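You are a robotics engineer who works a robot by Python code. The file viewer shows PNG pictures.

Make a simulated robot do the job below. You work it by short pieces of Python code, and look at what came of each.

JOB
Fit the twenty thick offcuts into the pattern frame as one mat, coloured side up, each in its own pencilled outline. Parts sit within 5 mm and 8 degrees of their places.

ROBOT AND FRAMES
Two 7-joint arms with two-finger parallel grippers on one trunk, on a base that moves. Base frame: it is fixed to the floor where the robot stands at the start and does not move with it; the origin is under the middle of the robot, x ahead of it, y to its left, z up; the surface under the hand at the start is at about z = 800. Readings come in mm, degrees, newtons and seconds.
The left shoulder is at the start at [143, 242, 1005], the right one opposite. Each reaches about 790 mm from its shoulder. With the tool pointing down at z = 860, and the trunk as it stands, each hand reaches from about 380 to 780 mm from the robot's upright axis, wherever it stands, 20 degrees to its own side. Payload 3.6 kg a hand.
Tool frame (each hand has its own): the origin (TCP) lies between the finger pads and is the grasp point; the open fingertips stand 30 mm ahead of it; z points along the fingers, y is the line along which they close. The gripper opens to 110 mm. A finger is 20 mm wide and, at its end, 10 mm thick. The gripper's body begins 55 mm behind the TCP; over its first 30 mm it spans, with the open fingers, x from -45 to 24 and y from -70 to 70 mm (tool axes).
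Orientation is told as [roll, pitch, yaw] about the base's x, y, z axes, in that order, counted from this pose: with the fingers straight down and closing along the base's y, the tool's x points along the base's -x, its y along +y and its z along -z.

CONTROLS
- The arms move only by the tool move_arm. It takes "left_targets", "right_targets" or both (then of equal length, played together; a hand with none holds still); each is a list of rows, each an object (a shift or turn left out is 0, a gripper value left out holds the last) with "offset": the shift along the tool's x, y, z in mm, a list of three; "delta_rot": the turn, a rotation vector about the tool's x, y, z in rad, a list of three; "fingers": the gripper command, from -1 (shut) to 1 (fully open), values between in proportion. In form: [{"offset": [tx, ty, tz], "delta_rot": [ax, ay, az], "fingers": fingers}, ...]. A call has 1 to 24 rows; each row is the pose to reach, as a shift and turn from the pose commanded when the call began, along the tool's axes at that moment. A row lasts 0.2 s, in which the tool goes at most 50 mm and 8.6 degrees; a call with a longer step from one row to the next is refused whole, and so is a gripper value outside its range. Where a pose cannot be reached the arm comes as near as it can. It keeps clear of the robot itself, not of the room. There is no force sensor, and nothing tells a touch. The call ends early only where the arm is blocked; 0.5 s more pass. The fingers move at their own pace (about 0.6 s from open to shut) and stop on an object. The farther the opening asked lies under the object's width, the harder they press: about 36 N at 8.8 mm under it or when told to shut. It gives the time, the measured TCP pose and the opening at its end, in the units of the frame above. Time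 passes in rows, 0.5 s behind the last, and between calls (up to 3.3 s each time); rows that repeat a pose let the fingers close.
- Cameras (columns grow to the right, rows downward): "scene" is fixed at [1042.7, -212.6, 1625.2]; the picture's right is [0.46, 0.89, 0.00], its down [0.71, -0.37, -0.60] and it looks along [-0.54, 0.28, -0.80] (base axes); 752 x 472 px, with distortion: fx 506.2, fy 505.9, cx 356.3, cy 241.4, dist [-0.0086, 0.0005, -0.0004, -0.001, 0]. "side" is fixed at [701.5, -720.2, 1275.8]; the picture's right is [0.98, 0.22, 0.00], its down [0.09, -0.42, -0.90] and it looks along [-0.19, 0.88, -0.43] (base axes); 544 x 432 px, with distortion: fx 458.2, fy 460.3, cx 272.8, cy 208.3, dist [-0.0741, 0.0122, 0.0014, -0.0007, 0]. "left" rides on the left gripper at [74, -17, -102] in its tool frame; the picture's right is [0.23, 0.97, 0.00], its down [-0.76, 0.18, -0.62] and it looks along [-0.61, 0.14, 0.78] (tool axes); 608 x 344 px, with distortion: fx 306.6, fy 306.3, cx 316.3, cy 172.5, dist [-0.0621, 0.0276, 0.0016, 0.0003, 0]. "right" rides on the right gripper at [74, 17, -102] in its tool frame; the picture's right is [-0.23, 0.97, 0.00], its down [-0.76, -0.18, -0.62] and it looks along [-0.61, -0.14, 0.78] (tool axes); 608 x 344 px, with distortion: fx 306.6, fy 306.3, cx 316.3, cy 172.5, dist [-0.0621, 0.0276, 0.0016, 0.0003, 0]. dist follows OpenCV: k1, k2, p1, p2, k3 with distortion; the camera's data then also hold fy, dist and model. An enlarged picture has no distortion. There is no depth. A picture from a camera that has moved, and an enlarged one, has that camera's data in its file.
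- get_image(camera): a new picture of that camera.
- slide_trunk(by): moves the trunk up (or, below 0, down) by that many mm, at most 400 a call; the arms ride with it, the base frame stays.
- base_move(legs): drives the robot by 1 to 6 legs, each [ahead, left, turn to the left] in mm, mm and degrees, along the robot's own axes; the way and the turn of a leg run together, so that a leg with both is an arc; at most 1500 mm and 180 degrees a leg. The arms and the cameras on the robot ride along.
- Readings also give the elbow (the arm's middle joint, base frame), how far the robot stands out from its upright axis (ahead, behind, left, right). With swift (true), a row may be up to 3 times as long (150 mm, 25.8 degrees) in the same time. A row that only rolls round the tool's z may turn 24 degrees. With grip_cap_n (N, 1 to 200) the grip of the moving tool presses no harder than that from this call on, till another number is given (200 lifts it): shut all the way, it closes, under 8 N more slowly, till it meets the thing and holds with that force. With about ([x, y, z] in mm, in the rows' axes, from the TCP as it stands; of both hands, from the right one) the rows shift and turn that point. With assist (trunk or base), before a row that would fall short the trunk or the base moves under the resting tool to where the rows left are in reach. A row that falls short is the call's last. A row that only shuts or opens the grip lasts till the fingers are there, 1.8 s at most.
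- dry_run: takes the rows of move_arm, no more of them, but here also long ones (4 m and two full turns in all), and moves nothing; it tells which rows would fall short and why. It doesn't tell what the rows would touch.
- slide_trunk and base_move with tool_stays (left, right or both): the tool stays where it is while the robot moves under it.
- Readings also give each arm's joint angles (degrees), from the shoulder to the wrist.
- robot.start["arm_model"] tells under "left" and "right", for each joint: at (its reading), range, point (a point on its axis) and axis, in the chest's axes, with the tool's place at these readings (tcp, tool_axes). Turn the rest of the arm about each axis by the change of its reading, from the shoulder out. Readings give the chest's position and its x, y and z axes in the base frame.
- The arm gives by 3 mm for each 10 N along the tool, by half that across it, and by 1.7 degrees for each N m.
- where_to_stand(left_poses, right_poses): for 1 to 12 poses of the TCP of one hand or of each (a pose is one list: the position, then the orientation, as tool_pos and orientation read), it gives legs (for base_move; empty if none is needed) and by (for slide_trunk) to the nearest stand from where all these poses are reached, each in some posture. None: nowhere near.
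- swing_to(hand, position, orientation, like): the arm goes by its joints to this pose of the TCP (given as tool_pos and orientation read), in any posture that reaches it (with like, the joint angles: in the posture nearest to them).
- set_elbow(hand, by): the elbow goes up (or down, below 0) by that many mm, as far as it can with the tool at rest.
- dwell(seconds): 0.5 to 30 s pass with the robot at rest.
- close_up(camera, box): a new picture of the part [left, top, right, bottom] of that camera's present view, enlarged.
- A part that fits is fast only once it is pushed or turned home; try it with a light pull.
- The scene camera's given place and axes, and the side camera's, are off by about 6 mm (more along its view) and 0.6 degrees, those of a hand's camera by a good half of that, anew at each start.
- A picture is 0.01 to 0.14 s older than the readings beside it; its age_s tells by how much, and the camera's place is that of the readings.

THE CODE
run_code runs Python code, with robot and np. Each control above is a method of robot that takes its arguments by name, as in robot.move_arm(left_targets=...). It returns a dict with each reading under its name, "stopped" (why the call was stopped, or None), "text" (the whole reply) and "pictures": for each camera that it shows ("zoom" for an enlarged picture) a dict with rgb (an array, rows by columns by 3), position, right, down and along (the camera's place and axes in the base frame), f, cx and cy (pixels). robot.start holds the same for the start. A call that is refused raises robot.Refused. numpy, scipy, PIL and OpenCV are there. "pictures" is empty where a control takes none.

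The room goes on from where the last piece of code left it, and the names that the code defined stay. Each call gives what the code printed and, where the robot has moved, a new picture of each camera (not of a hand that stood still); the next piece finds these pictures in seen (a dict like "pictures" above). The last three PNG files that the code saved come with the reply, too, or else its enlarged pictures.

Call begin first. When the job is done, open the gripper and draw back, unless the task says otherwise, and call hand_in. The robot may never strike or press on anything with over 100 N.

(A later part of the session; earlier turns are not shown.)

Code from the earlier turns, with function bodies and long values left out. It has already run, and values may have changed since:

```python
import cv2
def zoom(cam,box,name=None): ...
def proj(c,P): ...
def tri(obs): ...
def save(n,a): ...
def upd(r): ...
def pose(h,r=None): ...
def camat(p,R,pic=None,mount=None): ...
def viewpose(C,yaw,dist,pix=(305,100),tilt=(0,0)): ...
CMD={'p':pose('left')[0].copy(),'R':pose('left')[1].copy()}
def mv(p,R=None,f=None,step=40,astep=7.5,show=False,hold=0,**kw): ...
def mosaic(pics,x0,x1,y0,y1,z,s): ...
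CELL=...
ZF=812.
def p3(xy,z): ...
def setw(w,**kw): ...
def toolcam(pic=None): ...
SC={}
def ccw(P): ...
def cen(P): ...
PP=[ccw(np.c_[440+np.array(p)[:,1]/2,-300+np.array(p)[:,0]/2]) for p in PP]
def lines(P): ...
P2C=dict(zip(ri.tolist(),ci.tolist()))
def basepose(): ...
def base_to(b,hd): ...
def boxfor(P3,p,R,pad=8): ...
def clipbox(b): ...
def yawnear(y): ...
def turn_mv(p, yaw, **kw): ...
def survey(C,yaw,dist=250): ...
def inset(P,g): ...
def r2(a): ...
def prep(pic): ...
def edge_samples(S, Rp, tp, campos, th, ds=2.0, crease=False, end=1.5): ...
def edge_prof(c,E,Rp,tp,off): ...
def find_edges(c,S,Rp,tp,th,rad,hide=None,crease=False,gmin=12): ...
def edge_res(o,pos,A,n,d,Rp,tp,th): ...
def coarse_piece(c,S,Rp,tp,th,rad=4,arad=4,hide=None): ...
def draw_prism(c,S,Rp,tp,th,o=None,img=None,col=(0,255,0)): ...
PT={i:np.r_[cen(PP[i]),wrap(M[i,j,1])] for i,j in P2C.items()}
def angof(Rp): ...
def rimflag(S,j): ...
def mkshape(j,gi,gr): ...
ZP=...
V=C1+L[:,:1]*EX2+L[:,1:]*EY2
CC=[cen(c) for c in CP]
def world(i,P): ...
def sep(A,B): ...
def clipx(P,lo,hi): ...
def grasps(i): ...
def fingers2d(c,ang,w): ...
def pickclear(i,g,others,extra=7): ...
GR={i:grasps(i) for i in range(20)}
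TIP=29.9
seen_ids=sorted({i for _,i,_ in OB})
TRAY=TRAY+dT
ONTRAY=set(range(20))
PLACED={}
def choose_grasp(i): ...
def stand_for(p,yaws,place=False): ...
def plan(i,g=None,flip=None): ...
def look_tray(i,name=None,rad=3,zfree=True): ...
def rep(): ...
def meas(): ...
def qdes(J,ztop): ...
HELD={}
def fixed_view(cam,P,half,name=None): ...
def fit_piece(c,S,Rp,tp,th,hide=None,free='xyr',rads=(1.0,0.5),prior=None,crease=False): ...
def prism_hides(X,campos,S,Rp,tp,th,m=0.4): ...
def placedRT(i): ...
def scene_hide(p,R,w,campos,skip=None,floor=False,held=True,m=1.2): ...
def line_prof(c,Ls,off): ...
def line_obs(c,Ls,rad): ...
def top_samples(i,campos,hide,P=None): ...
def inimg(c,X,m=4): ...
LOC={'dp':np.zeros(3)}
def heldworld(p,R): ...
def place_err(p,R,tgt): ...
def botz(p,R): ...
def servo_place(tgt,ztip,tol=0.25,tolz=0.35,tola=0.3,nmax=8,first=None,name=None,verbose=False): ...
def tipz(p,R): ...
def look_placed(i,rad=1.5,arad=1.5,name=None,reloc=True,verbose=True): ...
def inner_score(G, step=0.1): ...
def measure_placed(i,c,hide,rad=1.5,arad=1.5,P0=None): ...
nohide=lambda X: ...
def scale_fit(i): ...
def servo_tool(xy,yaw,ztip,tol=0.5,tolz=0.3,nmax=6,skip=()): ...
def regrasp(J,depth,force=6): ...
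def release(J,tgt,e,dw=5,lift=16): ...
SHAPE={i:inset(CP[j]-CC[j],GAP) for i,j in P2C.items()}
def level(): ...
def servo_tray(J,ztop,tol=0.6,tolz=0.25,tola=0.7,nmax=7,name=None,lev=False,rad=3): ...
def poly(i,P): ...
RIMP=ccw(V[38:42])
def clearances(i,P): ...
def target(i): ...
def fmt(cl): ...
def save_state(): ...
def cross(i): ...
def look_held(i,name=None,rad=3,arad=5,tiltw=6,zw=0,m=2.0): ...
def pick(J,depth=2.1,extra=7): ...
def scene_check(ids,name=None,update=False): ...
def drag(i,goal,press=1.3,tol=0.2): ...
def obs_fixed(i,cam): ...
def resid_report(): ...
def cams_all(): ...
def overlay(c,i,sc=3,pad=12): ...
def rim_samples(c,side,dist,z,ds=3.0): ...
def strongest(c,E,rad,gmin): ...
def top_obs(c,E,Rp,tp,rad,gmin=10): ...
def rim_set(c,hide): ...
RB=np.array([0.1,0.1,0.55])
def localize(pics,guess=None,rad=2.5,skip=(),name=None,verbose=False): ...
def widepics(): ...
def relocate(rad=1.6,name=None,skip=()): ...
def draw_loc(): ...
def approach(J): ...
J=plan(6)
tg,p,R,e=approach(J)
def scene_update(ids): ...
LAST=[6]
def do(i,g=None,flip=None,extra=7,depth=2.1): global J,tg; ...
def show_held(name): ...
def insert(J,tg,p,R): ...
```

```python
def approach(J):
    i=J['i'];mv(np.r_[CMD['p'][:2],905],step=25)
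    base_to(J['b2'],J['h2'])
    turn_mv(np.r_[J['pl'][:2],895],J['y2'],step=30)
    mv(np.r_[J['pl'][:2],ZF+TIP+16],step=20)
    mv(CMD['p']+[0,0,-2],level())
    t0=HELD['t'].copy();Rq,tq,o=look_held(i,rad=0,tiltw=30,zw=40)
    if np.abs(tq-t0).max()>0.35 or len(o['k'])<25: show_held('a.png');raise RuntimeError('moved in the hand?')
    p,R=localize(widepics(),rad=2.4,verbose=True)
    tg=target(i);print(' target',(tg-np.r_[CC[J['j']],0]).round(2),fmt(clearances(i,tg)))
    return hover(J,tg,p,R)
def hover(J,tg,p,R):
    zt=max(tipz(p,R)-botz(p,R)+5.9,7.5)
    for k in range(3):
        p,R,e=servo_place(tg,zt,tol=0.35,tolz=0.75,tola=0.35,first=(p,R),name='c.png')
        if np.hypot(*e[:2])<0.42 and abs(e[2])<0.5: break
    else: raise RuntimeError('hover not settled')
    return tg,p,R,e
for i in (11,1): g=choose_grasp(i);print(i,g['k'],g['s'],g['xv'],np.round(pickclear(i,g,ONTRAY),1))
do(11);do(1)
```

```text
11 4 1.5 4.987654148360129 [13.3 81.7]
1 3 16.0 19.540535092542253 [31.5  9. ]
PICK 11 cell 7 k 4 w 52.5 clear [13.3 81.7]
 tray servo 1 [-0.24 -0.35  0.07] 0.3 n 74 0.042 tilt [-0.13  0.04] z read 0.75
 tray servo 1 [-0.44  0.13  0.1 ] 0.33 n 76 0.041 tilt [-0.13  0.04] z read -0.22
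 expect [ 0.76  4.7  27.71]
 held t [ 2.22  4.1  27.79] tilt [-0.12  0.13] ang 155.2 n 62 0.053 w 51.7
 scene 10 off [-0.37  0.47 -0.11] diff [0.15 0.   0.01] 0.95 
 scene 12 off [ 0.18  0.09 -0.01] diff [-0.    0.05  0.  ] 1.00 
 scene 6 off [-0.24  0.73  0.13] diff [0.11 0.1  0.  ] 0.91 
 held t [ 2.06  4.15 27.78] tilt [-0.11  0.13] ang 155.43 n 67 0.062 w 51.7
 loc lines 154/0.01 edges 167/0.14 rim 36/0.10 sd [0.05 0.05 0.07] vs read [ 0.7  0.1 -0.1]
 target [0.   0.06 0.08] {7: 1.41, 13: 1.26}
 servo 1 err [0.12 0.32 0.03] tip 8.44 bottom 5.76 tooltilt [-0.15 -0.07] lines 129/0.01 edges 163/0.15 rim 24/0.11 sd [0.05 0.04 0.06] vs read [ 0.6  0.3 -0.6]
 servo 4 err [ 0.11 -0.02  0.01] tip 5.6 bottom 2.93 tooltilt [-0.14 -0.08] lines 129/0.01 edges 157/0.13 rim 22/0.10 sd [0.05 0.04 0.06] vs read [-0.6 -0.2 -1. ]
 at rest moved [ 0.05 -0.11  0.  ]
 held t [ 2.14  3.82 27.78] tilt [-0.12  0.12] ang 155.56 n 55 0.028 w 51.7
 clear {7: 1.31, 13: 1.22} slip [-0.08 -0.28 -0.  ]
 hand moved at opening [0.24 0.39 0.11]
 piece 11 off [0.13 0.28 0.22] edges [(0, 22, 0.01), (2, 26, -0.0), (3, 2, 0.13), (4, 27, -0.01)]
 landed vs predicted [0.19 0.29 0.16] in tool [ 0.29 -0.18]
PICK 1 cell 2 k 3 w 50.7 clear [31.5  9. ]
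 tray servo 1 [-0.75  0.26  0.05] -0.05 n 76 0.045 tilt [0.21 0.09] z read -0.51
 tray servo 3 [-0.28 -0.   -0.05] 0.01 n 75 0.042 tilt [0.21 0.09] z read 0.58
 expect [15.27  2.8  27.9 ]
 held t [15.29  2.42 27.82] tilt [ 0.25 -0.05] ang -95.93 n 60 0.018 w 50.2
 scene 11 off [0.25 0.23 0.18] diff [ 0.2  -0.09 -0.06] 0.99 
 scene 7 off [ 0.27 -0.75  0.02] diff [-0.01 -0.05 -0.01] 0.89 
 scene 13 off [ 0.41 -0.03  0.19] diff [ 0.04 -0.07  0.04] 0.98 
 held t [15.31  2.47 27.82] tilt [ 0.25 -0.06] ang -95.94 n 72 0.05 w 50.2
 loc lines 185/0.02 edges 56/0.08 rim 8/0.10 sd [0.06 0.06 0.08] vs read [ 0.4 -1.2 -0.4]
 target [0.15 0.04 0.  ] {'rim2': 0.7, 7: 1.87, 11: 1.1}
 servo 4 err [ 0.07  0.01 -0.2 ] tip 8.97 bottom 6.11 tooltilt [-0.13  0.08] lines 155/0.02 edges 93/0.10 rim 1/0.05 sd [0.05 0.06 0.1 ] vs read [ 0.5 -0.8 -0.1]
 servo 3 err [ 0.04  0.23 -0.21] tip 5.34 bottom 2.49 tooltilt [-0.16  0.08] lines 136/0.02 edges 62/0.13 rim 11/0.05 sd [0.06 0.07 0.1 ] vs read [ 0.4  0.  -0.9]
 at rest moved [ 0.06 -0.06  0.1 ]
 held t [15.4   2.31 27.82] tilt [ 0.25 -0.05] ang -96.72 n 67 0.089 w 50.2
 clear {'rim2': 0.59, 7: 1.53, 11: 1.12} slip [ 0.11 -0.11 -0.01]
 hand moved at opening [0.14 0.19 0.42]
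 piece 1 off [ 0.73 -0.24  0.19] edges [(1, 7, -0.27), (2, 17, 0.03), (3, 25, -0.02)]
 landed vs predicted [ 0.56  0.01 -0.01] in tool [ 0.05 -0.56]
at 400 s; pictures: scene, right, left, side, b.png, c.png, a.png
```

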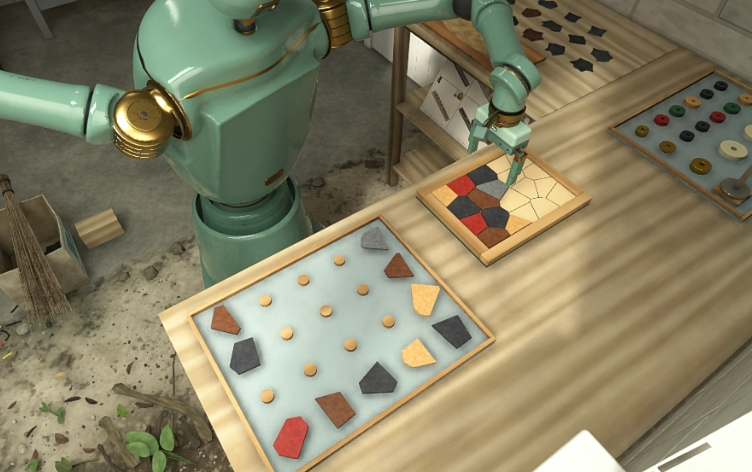

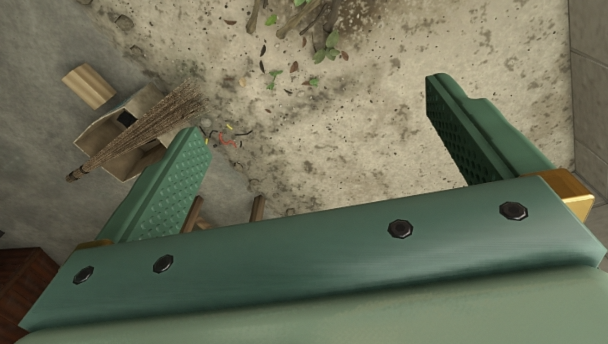

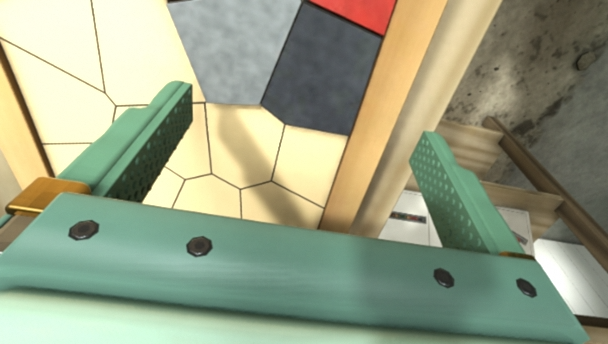

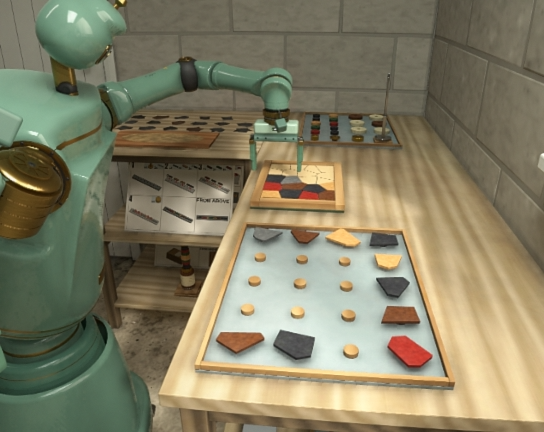

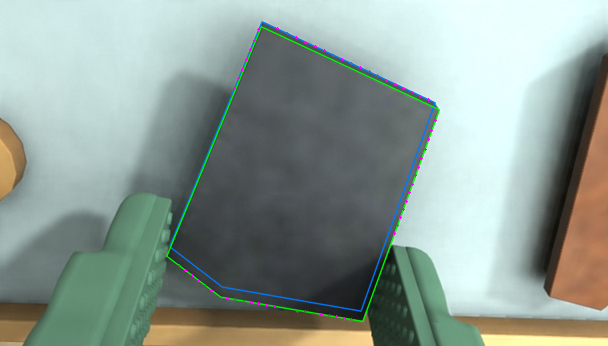

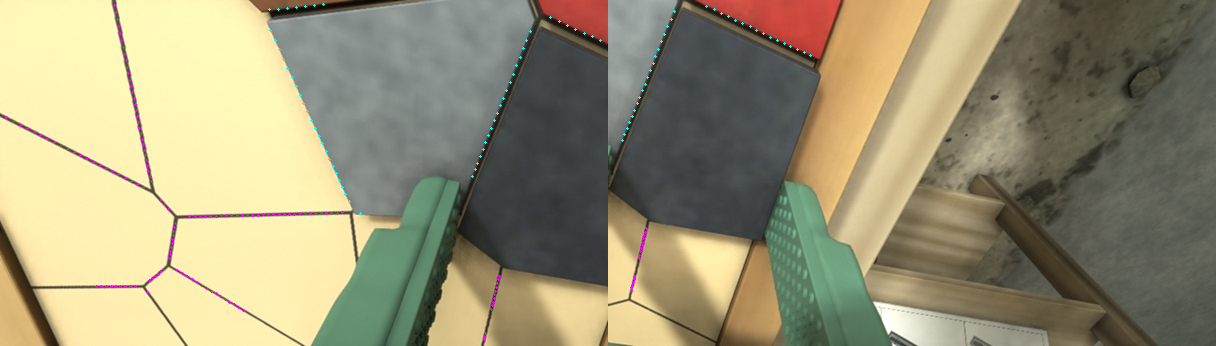

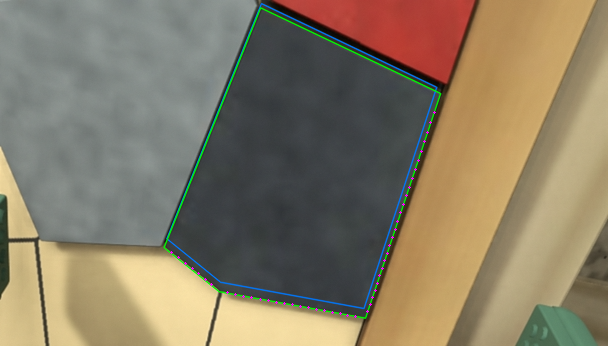

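```python
mv(np.r_[CMD['p'][:2],920]);base_to((50,-20),-15)
scene_update([1,11,7])
TV=[]
corner=TRAY[np.argmax(TRAY[:,0]+TRAY[:,1])];print(TRAY.round(1))
for yaw in (60,150,240):
    p,R=viewpose([720,135,ZP],yaw,230);turn_mv(p,yaw);p,R=pose('left');p=p+RB
    pics=[zoom('left',b) for b in ([130,0,330,114],[290,0,490,114],[130,100,330,214],[290,100,490,214])]
    TV.append((p,R,pics))
ims=[]
for p,R,pics in TV:
    im=np.ascontiguousarray(mosaic([camat(p,R,q) for q in pics],650,810,90,200,ZP,4))
    for P in [TRAY]+[world(i,PT[i]) for i in ONTRAY]: cv2.polylines(im,[np.round((P-[650,90])[:,::-1]*4*16).astype(np.int32)],True,(0,255,0),1,cv2.LINE_AA,4)
    ims.append(im)
save('a.png',np.hstack(ims))
```

```text
scene 1 off [ 0.73 -0.24  0.19] diff [ 0.14 -0.06  0.02] 0.38 UNSURE
 scene 11 off [0.28 0.21 0.19] diff [ 0.06 -0.03  0.02] 0.84 
 scene 7 off [ 0.27 -0.75  0.02] diff [ 1.48 -0.45  1.58] 0.13 UNSURE
[[ 832.6 -232.8]
 [ 786.1  172.7]
 [ 458.1  134.7]
 [ 504.6 -270.3]]
at 410 s; pictures: scene, right, left, side, a.png
```

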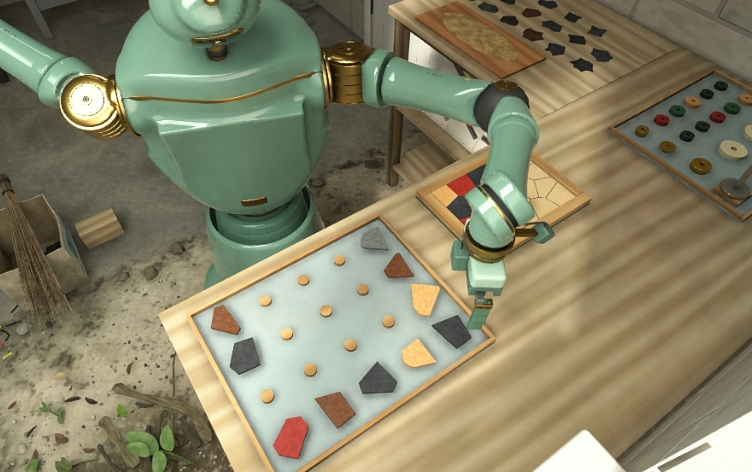

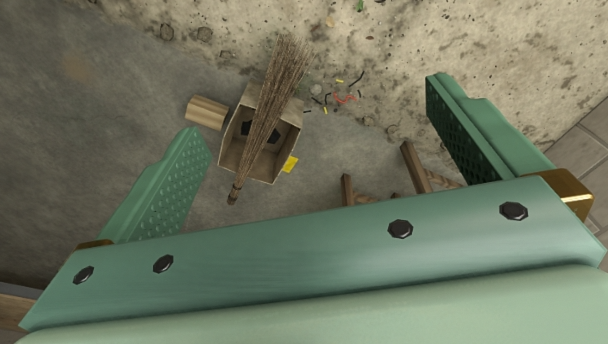

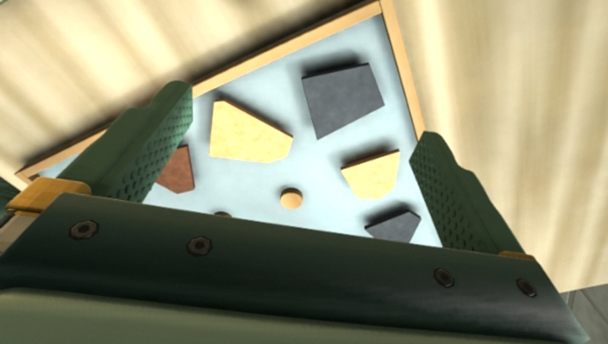

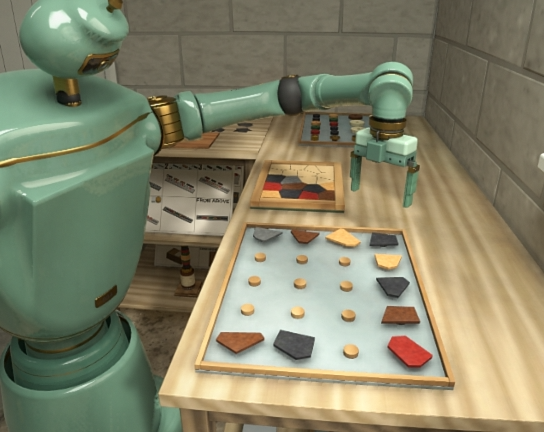

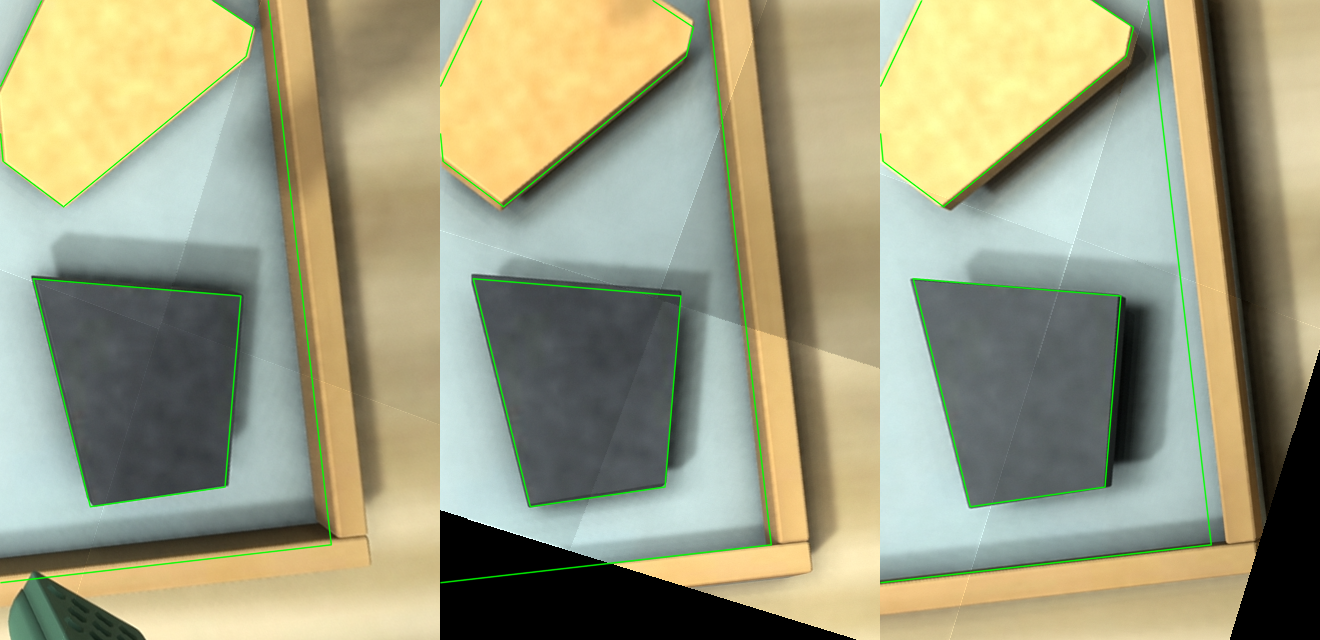

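```python
def trio(pts):
    obs=[]
    for (p,R,pics),uv in zip(TV,pts):
        c=camat(p,R,pics[0]);obs.append((c,proj(c,np.array([650+uv[1]/4,90+uv[0]/4,ZP]))))
    P,e=tri(obs);return (P-[0,0,ZP]).round(1),np.round(e,1)
print('joint inner',trio([(337,539),(340,542),(347,543)]),'joint outer',trio([(366,536),(369,540),(376,540)]))
print('piece corner',trio([(92,505),(91,506),(90,506)]),trio([(33,278),(33,278),(32,279)]))
for i in sorted(ONTRAY): print(i,'cell',P2C[i],' | '.join('k%d w%.0f mg%.1f s%.0f xv%.0f clr %.0f/%.0f'%(g['k'],g['w'],g['mg'],g['s'],g['xv'],*pickclear(i,g,ONTRAY)) for g in GR[i][:4]))
```

```text
joint inner (array([785.7, 175.9,  -2.3]), array([0.3, 0.5, 0.4])) joint outer (array([785.1, 183.3,  -2.5]), array([0.2, 0.4, 0.3]))
piece corner (array([776.4, 112.8,   0.2]), array([0.3, 0.2, 0.2])) (array([719.6,  98.2,   0.2]), array([0.1, 0.1, 0.2]))
0 cell 14 k1 w41 mg7.3 s0 xv-2 clr 42/2 | k4 w49 mg3.9 s8 xv14 clr 32/-1 | k3 w49 mg0.0 s0 xv-10 clr 25/8 | k2 w58 mg-0.0 s-4 xv5 clr 9/-7
4 cell 18 k5 w56 mg6.4 s-3 xv-6 clr 27/-0 | k0 w48 mg6.3 s3 xv6 clr 32/7 | k1 w59 mg6.3 s8 xv12 clr 2/4 | k3 w49 mg0.0 s0 xv-10 clr 24/4
5 cell 4 k1 w57 mg5.9 s4 xv8 clr 1/23 | k2 w49 mg6.2 s6 xv10 clr 49/-2 | k4 w51 mg5.5 s-10 xv-14 clr 40/2 | k3 w57 mg0.0 s0 xv-10 clr 2/23
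9 cell 17 k4 w54 mg8.5 s0 xv-1 clr 4/12 | k2 w46 mg6.2 s-2 xv-5 clr 33/7 | k1 w55 mg6.1 s-4 xv-7 clr 7/5 | k0 w46 mg0.0 s-3 xv6 clr 36/8
14 cell 12 k3 w64 mg6.0 s7 xv10 clr 3/1 | k5 w52 mg6.1 s13 xv16 clr 24/-9 | k1 w53 mg5.9 s-14 xv-18 clr 6/2 | k0 w64 mg0.0 s0 xv-10 clr 8/5
15 cell 8 k5 w60 mg7.5 s0 xv-2 clr 22/-5 | k6 w62 mg6.3 s-2 xv-5 clr 23/2 | k3 w62 mg6.3 s1 xv4 clr 36/-4 | k1 w43 mg6.1 s16 xv19 clr 51/-5
16 cell 3 k1 w55 mg6.3 s-2 xv-6 clr 38/-1 | k2 w38 mg6.2 s14 xv17 clr 16/46 | k0 w38 mg0.0 s0 xv-10 clr 14/33 | k3 w57 mg0.0 s0 xv10 clr 40/4
17 cell 13 k4 w52 mg8.9 s0 xv1 clr 43/-0 | k3 w55 mg8.5 s0 xv-1 clr 14/28 | k1 w54 mg8.1 s0 xv-1 clr 34/11 | k2 w53 mg-0.0 s-4 xv6 clr 33/4
18 cell 9 k2 w46 mg7.8 s0 xv-2 clr 16/34 | k1 w49 mg6.1 s-7 xv-10 clr 24/7 | k3 w52 mg5.2 s12 xv17 clr 35/1 | k0 w51 mg1.5 s4 xv12 clr 18/24
19 cell 19 k1 w56 mg6.1 s-8 xv-11 clr 7/-0 | k2 w49 mg6.3 s12 xv16 clr 24/-0 | k3 w55 mg0.0 s0 xv9 clr 7/3 | k0 w47 mg0.0 s0 xv-10 clr 21/4
at 410 s; pictures: none, as the robot has not moved
```

```python
sp=SC['scene'][0]
def rez(P,z): return sp[:2]+(P-sp[:2])*(sp[2]-z)/(sp[2]-822)
T0=ccw(np.c_[440+np.array([131,38,694,787])/2,-300+np.array([62,872,948,137])/2])
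ids=[i for i in range(20) if i in seen_ids];A_=np.array([np.r_[rez(cen(PP[i]),ZP),1] for i in ids]);B_=np.array([PT[i][:2] for i in ids]);W_=np.linalg.lstsq(A_,B_,rcond=None)[0]
TRAY=np.c_[rez(T0,ZP-2.5),np.ones(4)]@W_;print(TRAY.round(1),np.abs(A_@W_-B_).max())
for i in (10,19):
    if i in ONTRAY: print(i,PT[i],np.r_[rez(cen(PP[i]),ZP),1]@W_)
for i in sorted(ONTRAY): print(i,'cell',P2C[i],' | '.join('k%d w%.0f mg%.1f s%.0f xv%.0f clr %.1f/%.1f'%(g['k'],g['w'],g['mg'],g['s'],g['xv'],*pickclear(i,g,ONTRAY)) for g in GR[i][:3]))
def gk(i,k): return [g for g in GR[i] if g['k']==k][0]
do(9,gk(9,2))
print(pickclear(14,gk(14,3),ONTRAY),pickclear(14,gk(14,1),ONTRAY),fmt(clearances(14,target(14))))
```

```text
[[ 834.9 -235.5]
 [ 787.   176.1]
 [ 453.4  138.8]
 [ 501.3 -272.2]] 2.701250018249084
19 [746.11232833 125.86439526  79.        ] [746.56216156 126.20261847]
0 cell 14 k1 w41 mg7.3 s0 xv-2 clr 41.7/4.0 | k4 w49 mg3.9 s8 xv14 clr 32.1/2.5 | k3 w49 mg0.0 s0 xv-10 clr 25.4/9.2
4 cell 18 k5 w56 mg6.4 s-3 xv-6 clr 26.8/4.3 | k0 w48 mg6.3 s3 xv6 clr 32.3/11.2 | k1 w59 mg6.3 s8 xv12 clr 1.8/8.6
5 cell 4 k1 w57 mg5.9 s4 xv8 clr 1.0/24.9 | k2 w49 mg6.2 s6 xv10 clr 48.6/0.5 | k4 w51 mg5.5 s-10 xv-14 clr 40.0/3.8
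9 cell 17 k4 w54 mg8.5 s0 xv-1 clr 4.0/15.4 | k2 w46 mg6.2 s-2 xv-5 clr 33.4/11.0 | k1 w55 mg6.1 s-4 xv-7 clr 6.7/9.0
14 cell 12 k3 w64 mg6.0 s7 xv10 clr 2.9/5.3 | k5 w52 mg6.1 s13 xv16 clr 24.3/-4.8 | k1 w53 mg5.9 s-14 xv-18 clr 6.3/5.8
15 cell 8 k5 w60 mg7.5 s0 xv-2 clr 22.3/-2.4 | k6 w62 mg6.3 s-2 xv-5 clr 22.6/5.3 | k3 w62 mg6.3 s1 xv4 clr 36.5/-2.4
16 cell 3 k1 w55 mg6.3 s-2 xv-6 clr 38.0/1.0 | k2 w38 mg6.2 s14 xv17 clr 16.2/47.5 | k0 w38 mg0.0 s0 xv-10 clr 14.4/35.1
17 cell 13 k4 w52 mg8.9 s0 xv1 clr 43.5/1.2 | k3 w55 mg8.5 s0 xv-1 clr 13.5/30.0 | k1 w54 mg8.1 s0 xv-1 clr 33.6/12.4
18 cell 9 k2 w46 mg7.8 s0 xv-2 clr 15.8/35.4 | k1 w49 mg6.1 s-7 xv-10 clr 24.3/8.5 | k3 w52 mg5.2 s12 xv17 clr 35.2/2.8
19 cell 19 k1 w56 mg6.1 s-8 xv-11 clr 7.3/1.2 | k2 w49 mg6.3 s12 xv16 clr 23.6/3.1 | k3 w55 mg0.0 s0 xv9 clr 6.6/3.9
PICK 9 cell 17 k 2 w 45.6 clear [33.4 11. ]
 tray servo 1 [-0.1   0.31  0.28] 0.01 n 84 0.037 tilt [0.1  0.09] z read -0.04
 tray servo 2 [-0.09  0.08  0.17] 0.0 n 84 0.048 tilt [0.  0.1] z read 0.25
 expect [ 1.46 -4.19 27.64]
 held t [ 1.67 -4.35 27.37] tilt [ 0.11 -0.11] ang 86.73 n 57 0.028 w 45.5
 scene 1 off [ 0.78 -0.26  0.18] diff [ 0.08 -0.03 -0.02] 0.81 
 scene 7 off [ 0.27 -0.75 -0.01] diff [ 0.01 -0.02 -0.04] 0.89 
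 scene 11 off [0.3  0.22 0.22] diff [0.03 0.   0.04] 1.00 
 held t [ 1.6  -4.52 27.37] tilt [ 0.11 -0.11] ang 87.24 n 47 0.077 w 45.5
 loc lines 55/0.01 edges 204/0.06 rim 0/0.00 sd [0.05 0.06 0.19] vs read [-0.6  0.5 -0.3]
 target [-0.25  0.17 -0.11] {'rim0': 0.76, 12: 1.08, 10: 0.82}
 servo 2 err [ 0.23  0.09 -0.27] tip 8.23 bottom 5.95 tooltilt [-0.    0.28] lines 51/0.01 edges 206/0.08 rim 0/0.00 sd [0.05 0.06 0.18] vs read [-0.6  0.2  0.3]
 servo 2 err [-0.09  0.18  0.22] tip 5.42 bottom 3.18 tooltilt [-0.11  0.37] lines 53/0.01 edges 195/0.06 rim 0/0.00 sd [0.05 0.06 0.17] vs read [ 1.  -0.3  0.5]
 at rest moved [ 0.06 -0.23  0.18]
 held t [ 1.67 -4.25 27.37] tilt [ 0.11 -0.11] ang 86.76 n 52 0.035 w 45.5
 clear {'rim0': 0.62, 12: 0.73, 10: 0.33} slip [-0.    0.09 -0.01]
 hand moved at opening [-0.43  0.43 -0.41]
 piece 9 off [ 0.12  0.48 -0.29] edges [(0, 7, -0.22), (2, 28, -0.03), (3, 2, 0.24), (4, 22, -0.02)]
 landed vs predicted [0.23 0.71 0.04] in tool [0.69 0.26]
(np.float64(2.889025420633743), np.float64(5.337143268380046)) (np.float64(32.91829191395573), np.float64(5.826947623322326)) {13: 1.08, 11: 0.81, 12: 1.21, 9: 0.99}
at 432 s; pictures: scene, right, left, side, b.png, c.png, a.png
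```

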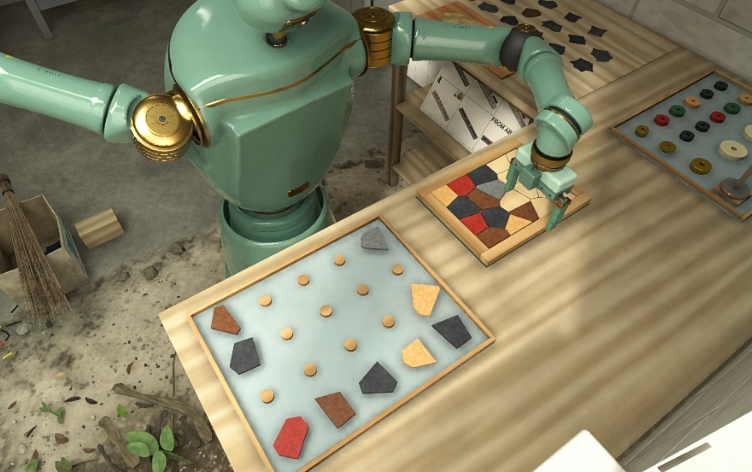

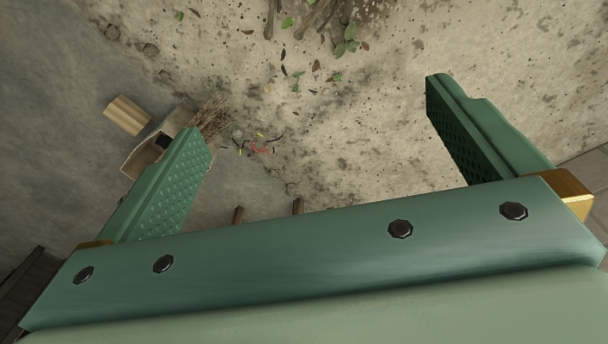

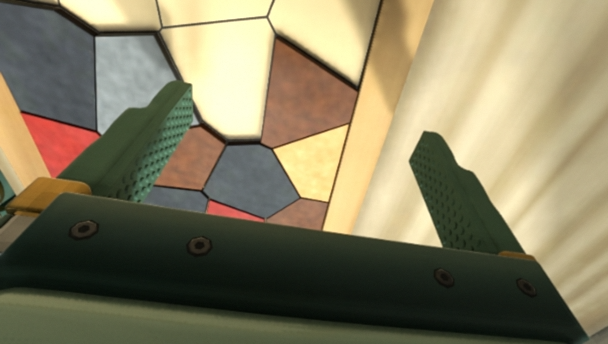

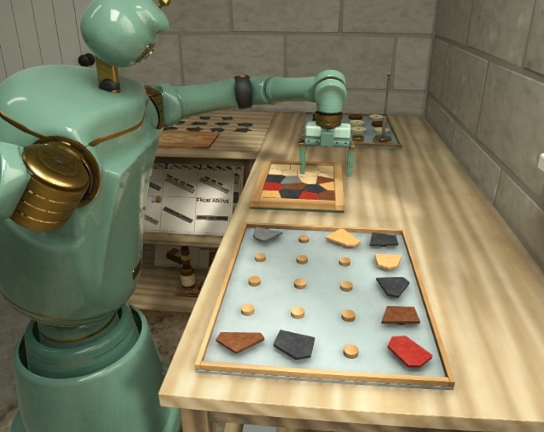

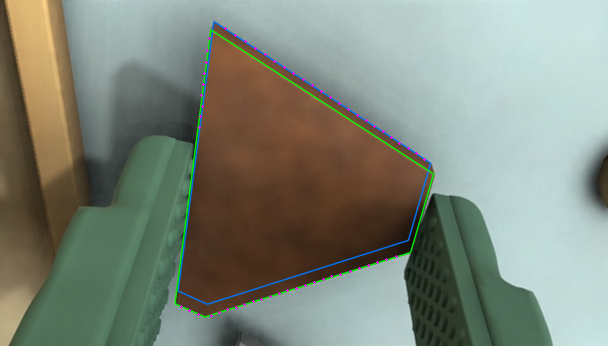

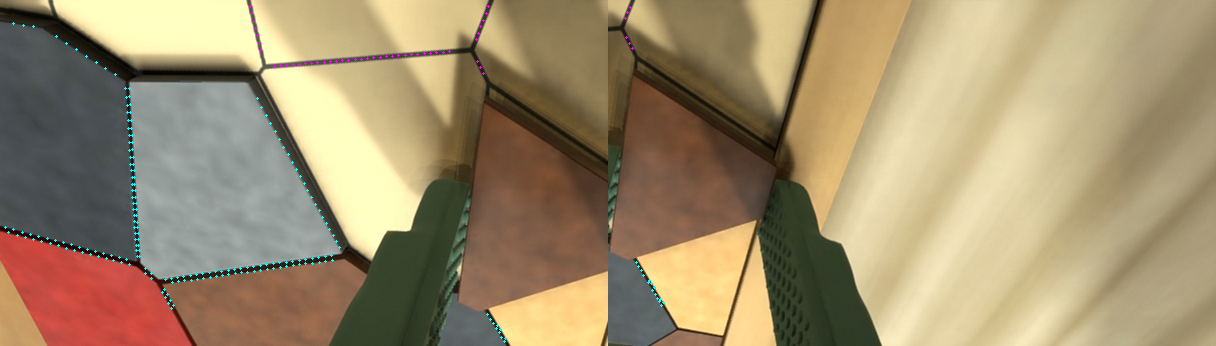

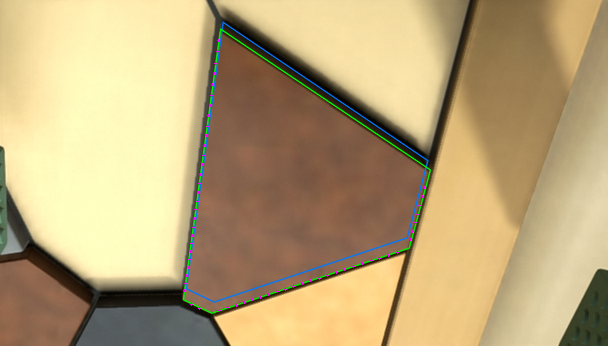

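```python
do(14,gk(14,3),extra=6);do(15,gk(15,6))
```

```text
PICK 14 cell 12 k 3 w 63.7 clear [3.3 5.7]
 tray servo 1 [ 0.24  0.68 -0.05] -0.26 n 94 0.038 tilt [0.14 0.03] z read -0.54
 tray servo 2 [-0.12  0.22  0.01] -0.23 n 94 0.044 tilt [0.14 0.03] z read -0.49
 expect [-7.32 -4.39 27.77]
 held t [-7.46 -4.2  27.58] tilt [0.26 0.23] ang 159.65 n 67 0.032 w 63.2
 scene 9 off [ 0.01  0.42 -0.37] diff [-0.18 -0.1  -0.13] 0.99 
 scene 12 off [ 0.18  0.1  -0.02] diff [ 0.    0.02 -0.02] 1.00 
 scene 10 off [-0.36  0.7  -0.13] diff [ 0.01  0.39 -0.02] 0.91 
 held t [-7.48 -4.16 27.58] tilt [0.26 0.24] ang 159.71 n 67 0.023 w 63.2
 loc lines 121/0.01 edges 205/0.17 rim 30/0.10 sd [0.04 0.06 0.08] vs read [ 1.1 -0.1 -0.1]
 target [0.04 0.19 0.03] {13: 1.06, 11: 0.79, 12: 1.21, 9: 0.88}
 servo 6 err [-0.04  0.33 -0.07] tip 8.58 bottom 5.98 tooltilt [-0.04 -0.03] lines 122/0.01 edges 169/0.18 rim 28/0.15 sd [0.04 0.05 0.08] vs read [ 0.3 -0.1 -0.2]
 servo 1 err [-0.13 -0.14 -0.09] tip 5.26 bottom 2.64 tooltilt [-0.09  0.02] lines 126/0.02 edges 156/0.11 rim 28/0.16 sd [0.04 0.05 0.07] vs read [ 0.6  0.4 -0.2]
 at rest moved [-0.09  0.12 -0.09]
 held t [-7.45 -4.03 27.58] tilt [0.26 0.23] ang 159.91 n 66 0.027 w 63.2
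 clear {13: 1.33, 11: 0.97, 12: 1.44, 9: 0.78} slip [0.   0.17 0.  ]
 hand moved at opening [0.46 0.04 0.48]
 piece 14 off [0.74 0.53 0.35] edges [(0, 8, -0.22), (1, 28, 0.04), (2, 2, 0.16), (3, 23, -0.0), (5, 23, 0.08), (6, 7, -0.02)]
 landed vs predicted [0.65 0.09 0.23] in tool [0.64 0.15]
PICK 15 cell 8 k 6 w 62.1 clear [22.6  5.3]
 tray servo 2 [ 0.2   0.1  -0.18] 0.04 n 84 0.027 tilt [ 0.08 -0.06] z read 0.7
 tray servo 2 [-0.3   0.4   0.24] 0.04 n 84 0.024 tilt [ 0.08 -0.06] z read 0.13
 expect [-1.83  2.24 27.56]
 held t [-1.66  2.54 27.53] tilt [-0.07  0.02] ang 164.51 n 67 0.032 w 62.0
 scene 14 off [0.72 0.7  0.32] diff [-0.03  0.28 -0.06] 0.99 
 scene 13 off [ 0.43 -0.04  0.21] diff [ 0.05 -0.01  0.04] 0.99 
 scene 11 off [0.3  0.22 0.23] diff [0.01 0.   0.02] 1.00 
 scene 12 off [ 0.18  0.11 -0.  ] diff [-0.    0.02  0.04] 1.00 
 scene 9 off [ 0.01  0.42 -0.37] diff [-0.45 -0.12  0.61] 0.68 UNSURE
 held t [-1.72  2.51 27.54] tilt [-0.08  0.02] ang 164.6 n 67 0.052 w 62.0
 loc lines 81/0.01 edges 370/0.09 rim 27/0.10 sd [0.05 0.03 0.09] vs read [-0.1 -1.4 -0.3]
 target [-0.02  0.15  0.1 ] {1: 1.11, 11: 1.08, 14: 1.39}
 servo 1 err [-0.1   0.02  0.22] tip 8.15 bottom 5.74 tooltilt [ 0.17 -0.02] lines 62/0.01 edges 315/0.09 rim 23/0.20 sd [0.06 0.03 0.09] vs read [0.5 0.3 1.6]
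 servo 1 err [0.01 0.06 0.19] tip 5.6 bottom 3.18 tooltilt [0.17 0.  ] lines 61/0.01 edges 298/0.08 rim 23/0.15 sd [0.05 0.03 0.09] vs read [-0.1 -0.6  0.1]
 at rest moved [ 0.44  0.06 -0.6 ]
 held t [-1.71  2.54 27.54] tilt [-0.09  0.02] ang 164.58 n 67 0.062 w 62.0
 clear {1: 1.26, 11: 0.91, 14: 1.06} slip [-0.05 -0.01  0.01]
 hand moved at opening [-0.59 -0.15 -0.19]
 piece 15 off [0.27 0.12 0.07] edges [(1, 23, -0.17), (3, 9, -0.25), (4, 20, -0.07), (5, 7, -0.03), (6, 13, -0.04)]
 landed vs predicted [-0.14 -0.03  0.18] in tool [-0.15 -0.01]
at 478 s; pictures: scene, right, left, side, b.png, c.png, a.png
```

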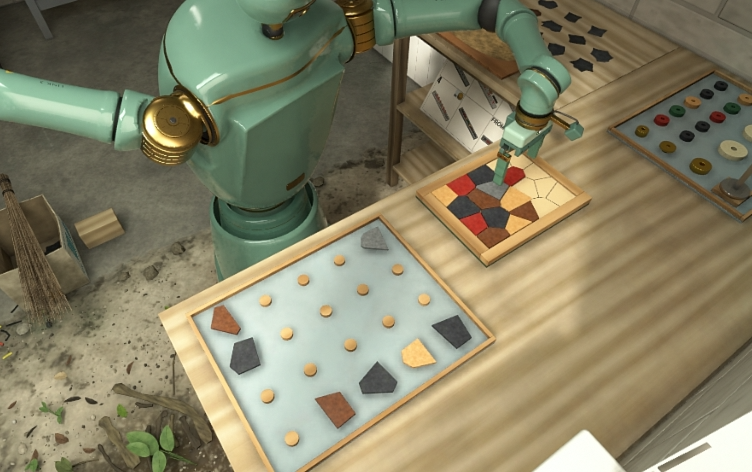

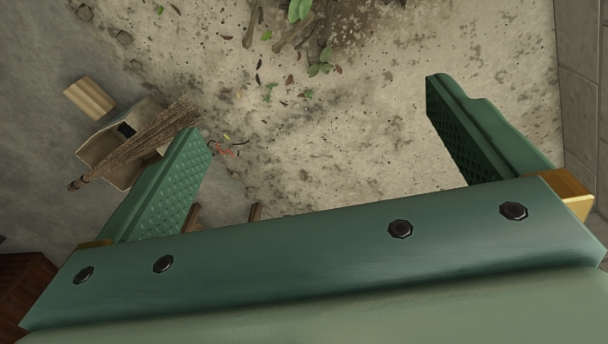

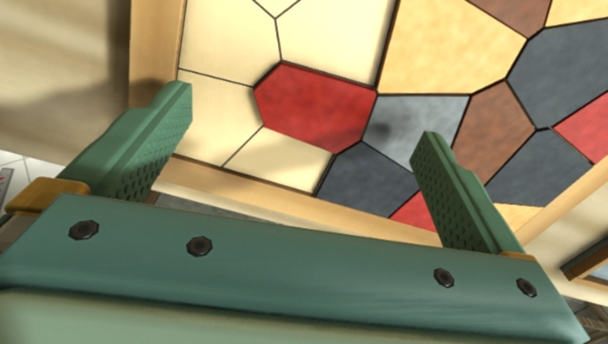

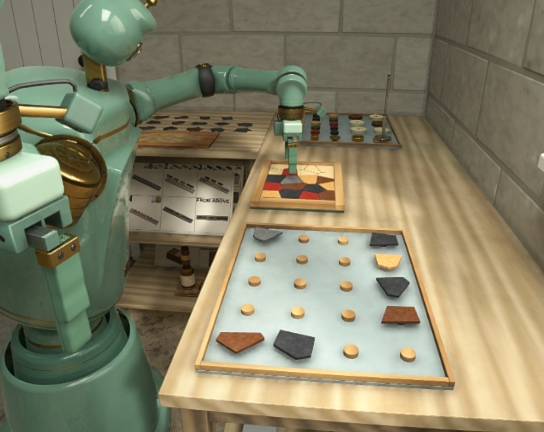

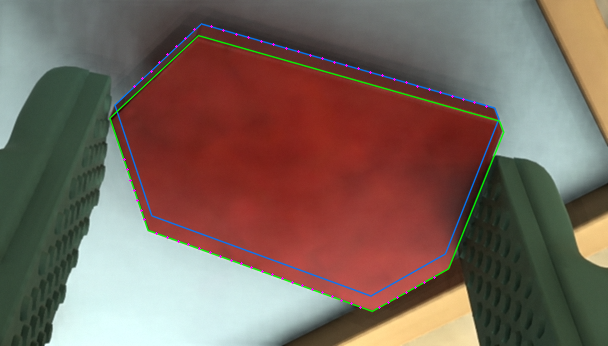

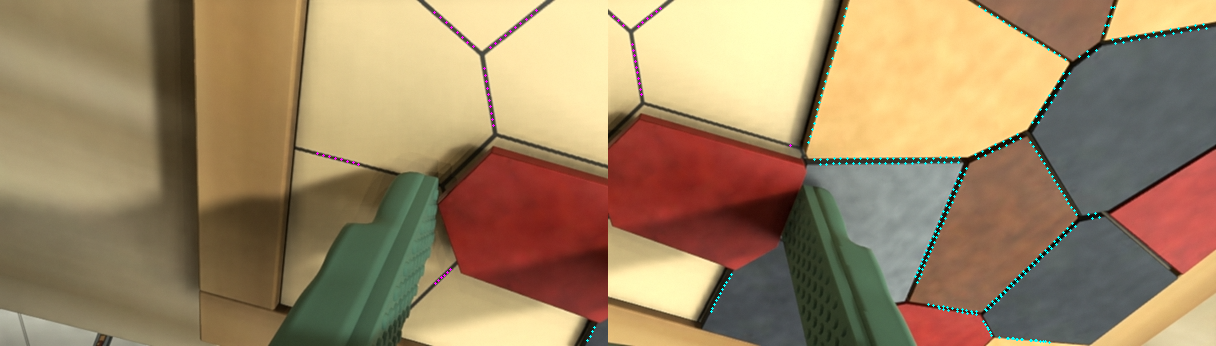

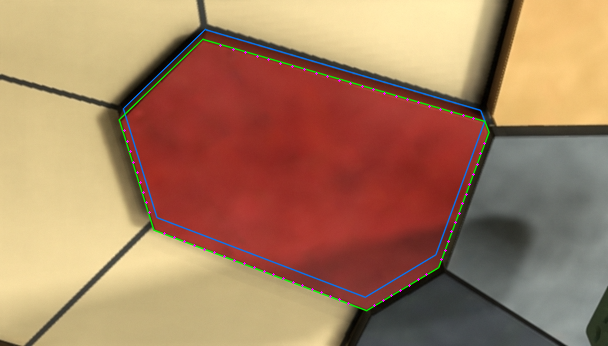

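```python
def drag(i,goal,press=1.3,tol=0.25):
    P=PLACED[i].copy();goal=CC[P2C[i]]+np.array(goal,float)
    mv(np.r_[CMD['p'][:2],max(CMD['p'][2],ZF+TIP+16)]);mv(np.r_[P[:2],ZF+TIP+16],f=-1,hold=3)
    p,R=localize(widepics(),rad=2.4);mv(CMD['p']+np.r_[P[:2]-p[:2],6.8-tipz(p,R)],step=8);p,R=relocate();z0=CMD['p'][2]-tipz(p,R);ref=p.copy()
    mv(CMD['p']+[0,0,4.7-press-tipz(p,R)],step=1.5);p,R=relocate(skip=(i,));print(' touch at',tipz(p,R).round(2),'cmd',(CMD['p'][2]-z0).round(2),'slid',(p-ref)[:2].round(2),LOC['info'])
    for k in range(2):
        if tipz(p,R)<5.0: break
        ref=p.copy();mv(CMD['p']+[0,0,-0.6]);p,R=relocate(skip=(i,));print('   then',tipz(p,R).round(2))
    ref=(ref+p)/2;c0=CMD['p'].copy();tot=np.linalg.norm(goal-P[:2])
    for k in range(7):
        e=goal-(P[:2]+(p-ref)[:2])
        if np.linalg.norm(e)<tol or np.linalg.norm(CMD['p']-c0)>tot+1.6: break
        mv(CMD['p']+np.r_[e*0.8,0]);p,R=relocate(skip=(i,))
    print(' dragged',k,(p-ref)[:2].round(2),'cmd',(CMD['p']-c0)[:2].round(2),'left',e.round(2),'tip',tipz(p,R).round(2));PLACED[i][:2]=P[:2]+(p-ref)[:2]
    mv(CMD['p']+[0,0,18],step=9);setw(110)
    return look_placed(i,name='a.png')
print(fmt(clearances(14,PLACED[14])),fmt(clearances(14,np.r_[CC[12]+[0.3,-0.3],0.3])))
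drag(14,[0.3,-0.3]);LAST.append(14)
for i in (16,17,4): print(i,fmt(clearances(i,target(i))))
```

```text
{13: 1.9, 11: 1.63, 15: 1.14, 12: 1.47, 9: 0.02} {13: 0.83, 11: 0.8, 15: 1.39, 12: 0.64, 9: 0.51}
 touch at 4.48 cmd 3.4 slid [-0.32  0.22] lines 100/0.01 edges 310/0.12 rim 27/0.15 sd [0.04 0.05 0.06] vs read [ 0.5 -0.5  0.1]
 dragged 3 [-0.4  -1.03] cmd [-0.72 -1.11] left [-0.01  0.03] tip 4.52
 piece 14 off [0.06 1.22 0.37] edges [(0, 8, -0.17), (1, 28, -0.0), (3, 23, -0.05), (5, 23, 0.02), (6, 7, -0.12)]
16 {'rim2': 0.71, 1: 1.44, 15: 1.2}
17 {15: 0.78, 14: 0.42}
4 {'rim0': 0.54, 14: 0.53, 9: 0.82}
at 488 s; pictures: scene, left, side, a.png
```

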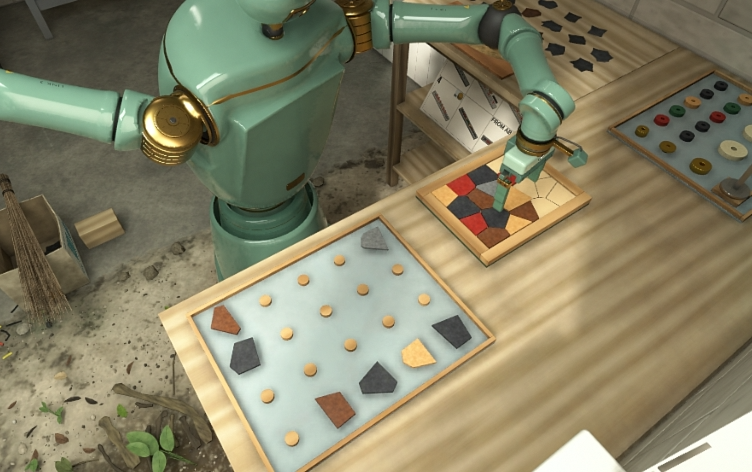

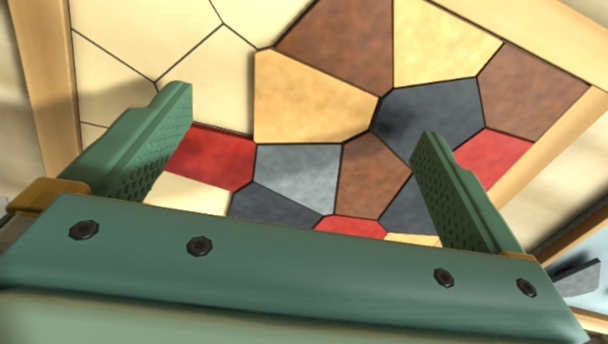

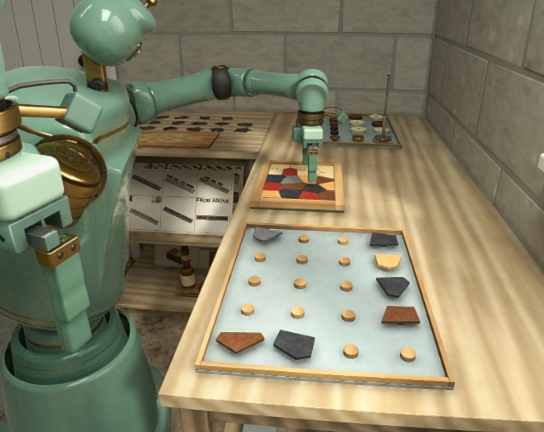

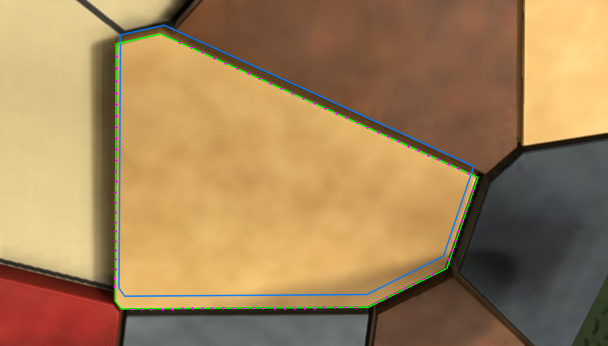

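```python
def push(i,jfree,amount,at=0.5,tol=0.2):
    # push piece i inward on its edge that borders the empty cell jfree
    a,b=V[list(set(CELL[P2C[i]])&set(CELL[jfree]))];t=(b-a)/np.linalg.norm(b-a);n=np.array([t[1],-t[0]]);n*=np.sign(n@(a-CC[P2C[i]]))
    s=np.clip((CC[P2C[i]]-a)@t,8,np.linalg.norm(b-a)-8) if at is None else at*np.linalg.norm(b-a)
    P0=PLACED[i].copy();off0=(P0[:2]-CC[P2C[i]])@n;xy=a+t*s+n*(off0-0.55+10.5+2.5);yaw=np.degrees(np.arctan2(n[1],n[0]))
    F=ccw(np.array([(-10.5,-10.8),(10.5,-10.8),(10.5,10.8),(-10.5,10.8)])@r2(yaw).T+xy);nr,dr=lines(RIMP)
    room=min([sep(F,poly(o,PLACED[o])) for o in PLACED]+[(dr-F@nr.T).min()]);print(' push yaw',round(yaw),'room',round(room,1));assert room>1.5
    mv(np.r_[CMD['p'][:2],max(CMD['p'][2],ZF+TIP+22)]);turn_mv(np.r_[xy,ZF+TIP+22],yaw,f=-1,hold=3);mv(CMD['p']+[0,0,-8],level())
    localize(widepics(),rad=2.4);servo_tool(xy,yaw,7.5,0.7,1.0);p,R=servo_tool(xy,yaw,2.0,0.9,0.6,nmax=3)
    mv(CMD['p']-np.r_[n*2.0,0],step=2)
    for k in range(12):
        P=look_placed(i,rad=1.0,arad=1.0,verbose=False);done=-(P[:2]-P0[:2])@n
        print('   hand',(-(LOC['p']-p)[:2]@n).round(2),'tip',tipz(LOC['p'],LOC['R']).round(1),'piece',(P-np.r_[CC[P2C[i]],0]).round(2))
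        if done>amount-tol or -(LOC['p']-p)[:2]@n>amount+4.3: break
        mv(CMD['p']-np.r_[n*min(0.6,amount-done),0])
    mv(CMD['p']+np.r_[n*2.5,0],step=3);mv(CMD['p']+[0,0,20],step=10);setw(110)
    return look_placed(i,name='a.png')
push(14,13,1.5,at=None)
print(fmt(clearances(14,PLACED[14])))
for i in (16,17,4): print(i,fmt(clearances(i,target(i))))
```

```text
push yaw 110 room 2.4
 tool servo 2 [-0.09  0.37  0.39] -0.13
 tool servo 1 [ 0.45 -0.1  -0.3 ] -0.16
   hand 1.47 tip 2.9 piece [0.07 1.22 0.28]
   hand 2.29 tip 2.5 piece [0.06 1.22 0.31]
   hand 3.03 tip 2.8 piece [0.14 1.12 0.31]
   hand 3.65 tip 2.5 piece [0.3  0.52 0.36]
   hand 4.05 tip 2.3 piece [0.42 0.12 0.33]
   hand 4.78 tip 2.6 piece [ 0.61 -0.61  0.39]
 piece 14 off [ 0.52 -0.67  0.35] edges [(2, 2, -0.0), (3, 23, 0.01), (5, 21, 0.0)]
{13: 0.63, 11: 0.79, 15: 1.79, 12: 0.21, 9: 0.28}
16 {'rim2': 0.71, 1: 1.44, 15: 1.2}
17 {15: 0.92, 14: 1.78}
4 {'rim0': 0.66, 14: 1.23, 9: 0.68}
at 503 s; pictures: scene, left, side, a.png
```

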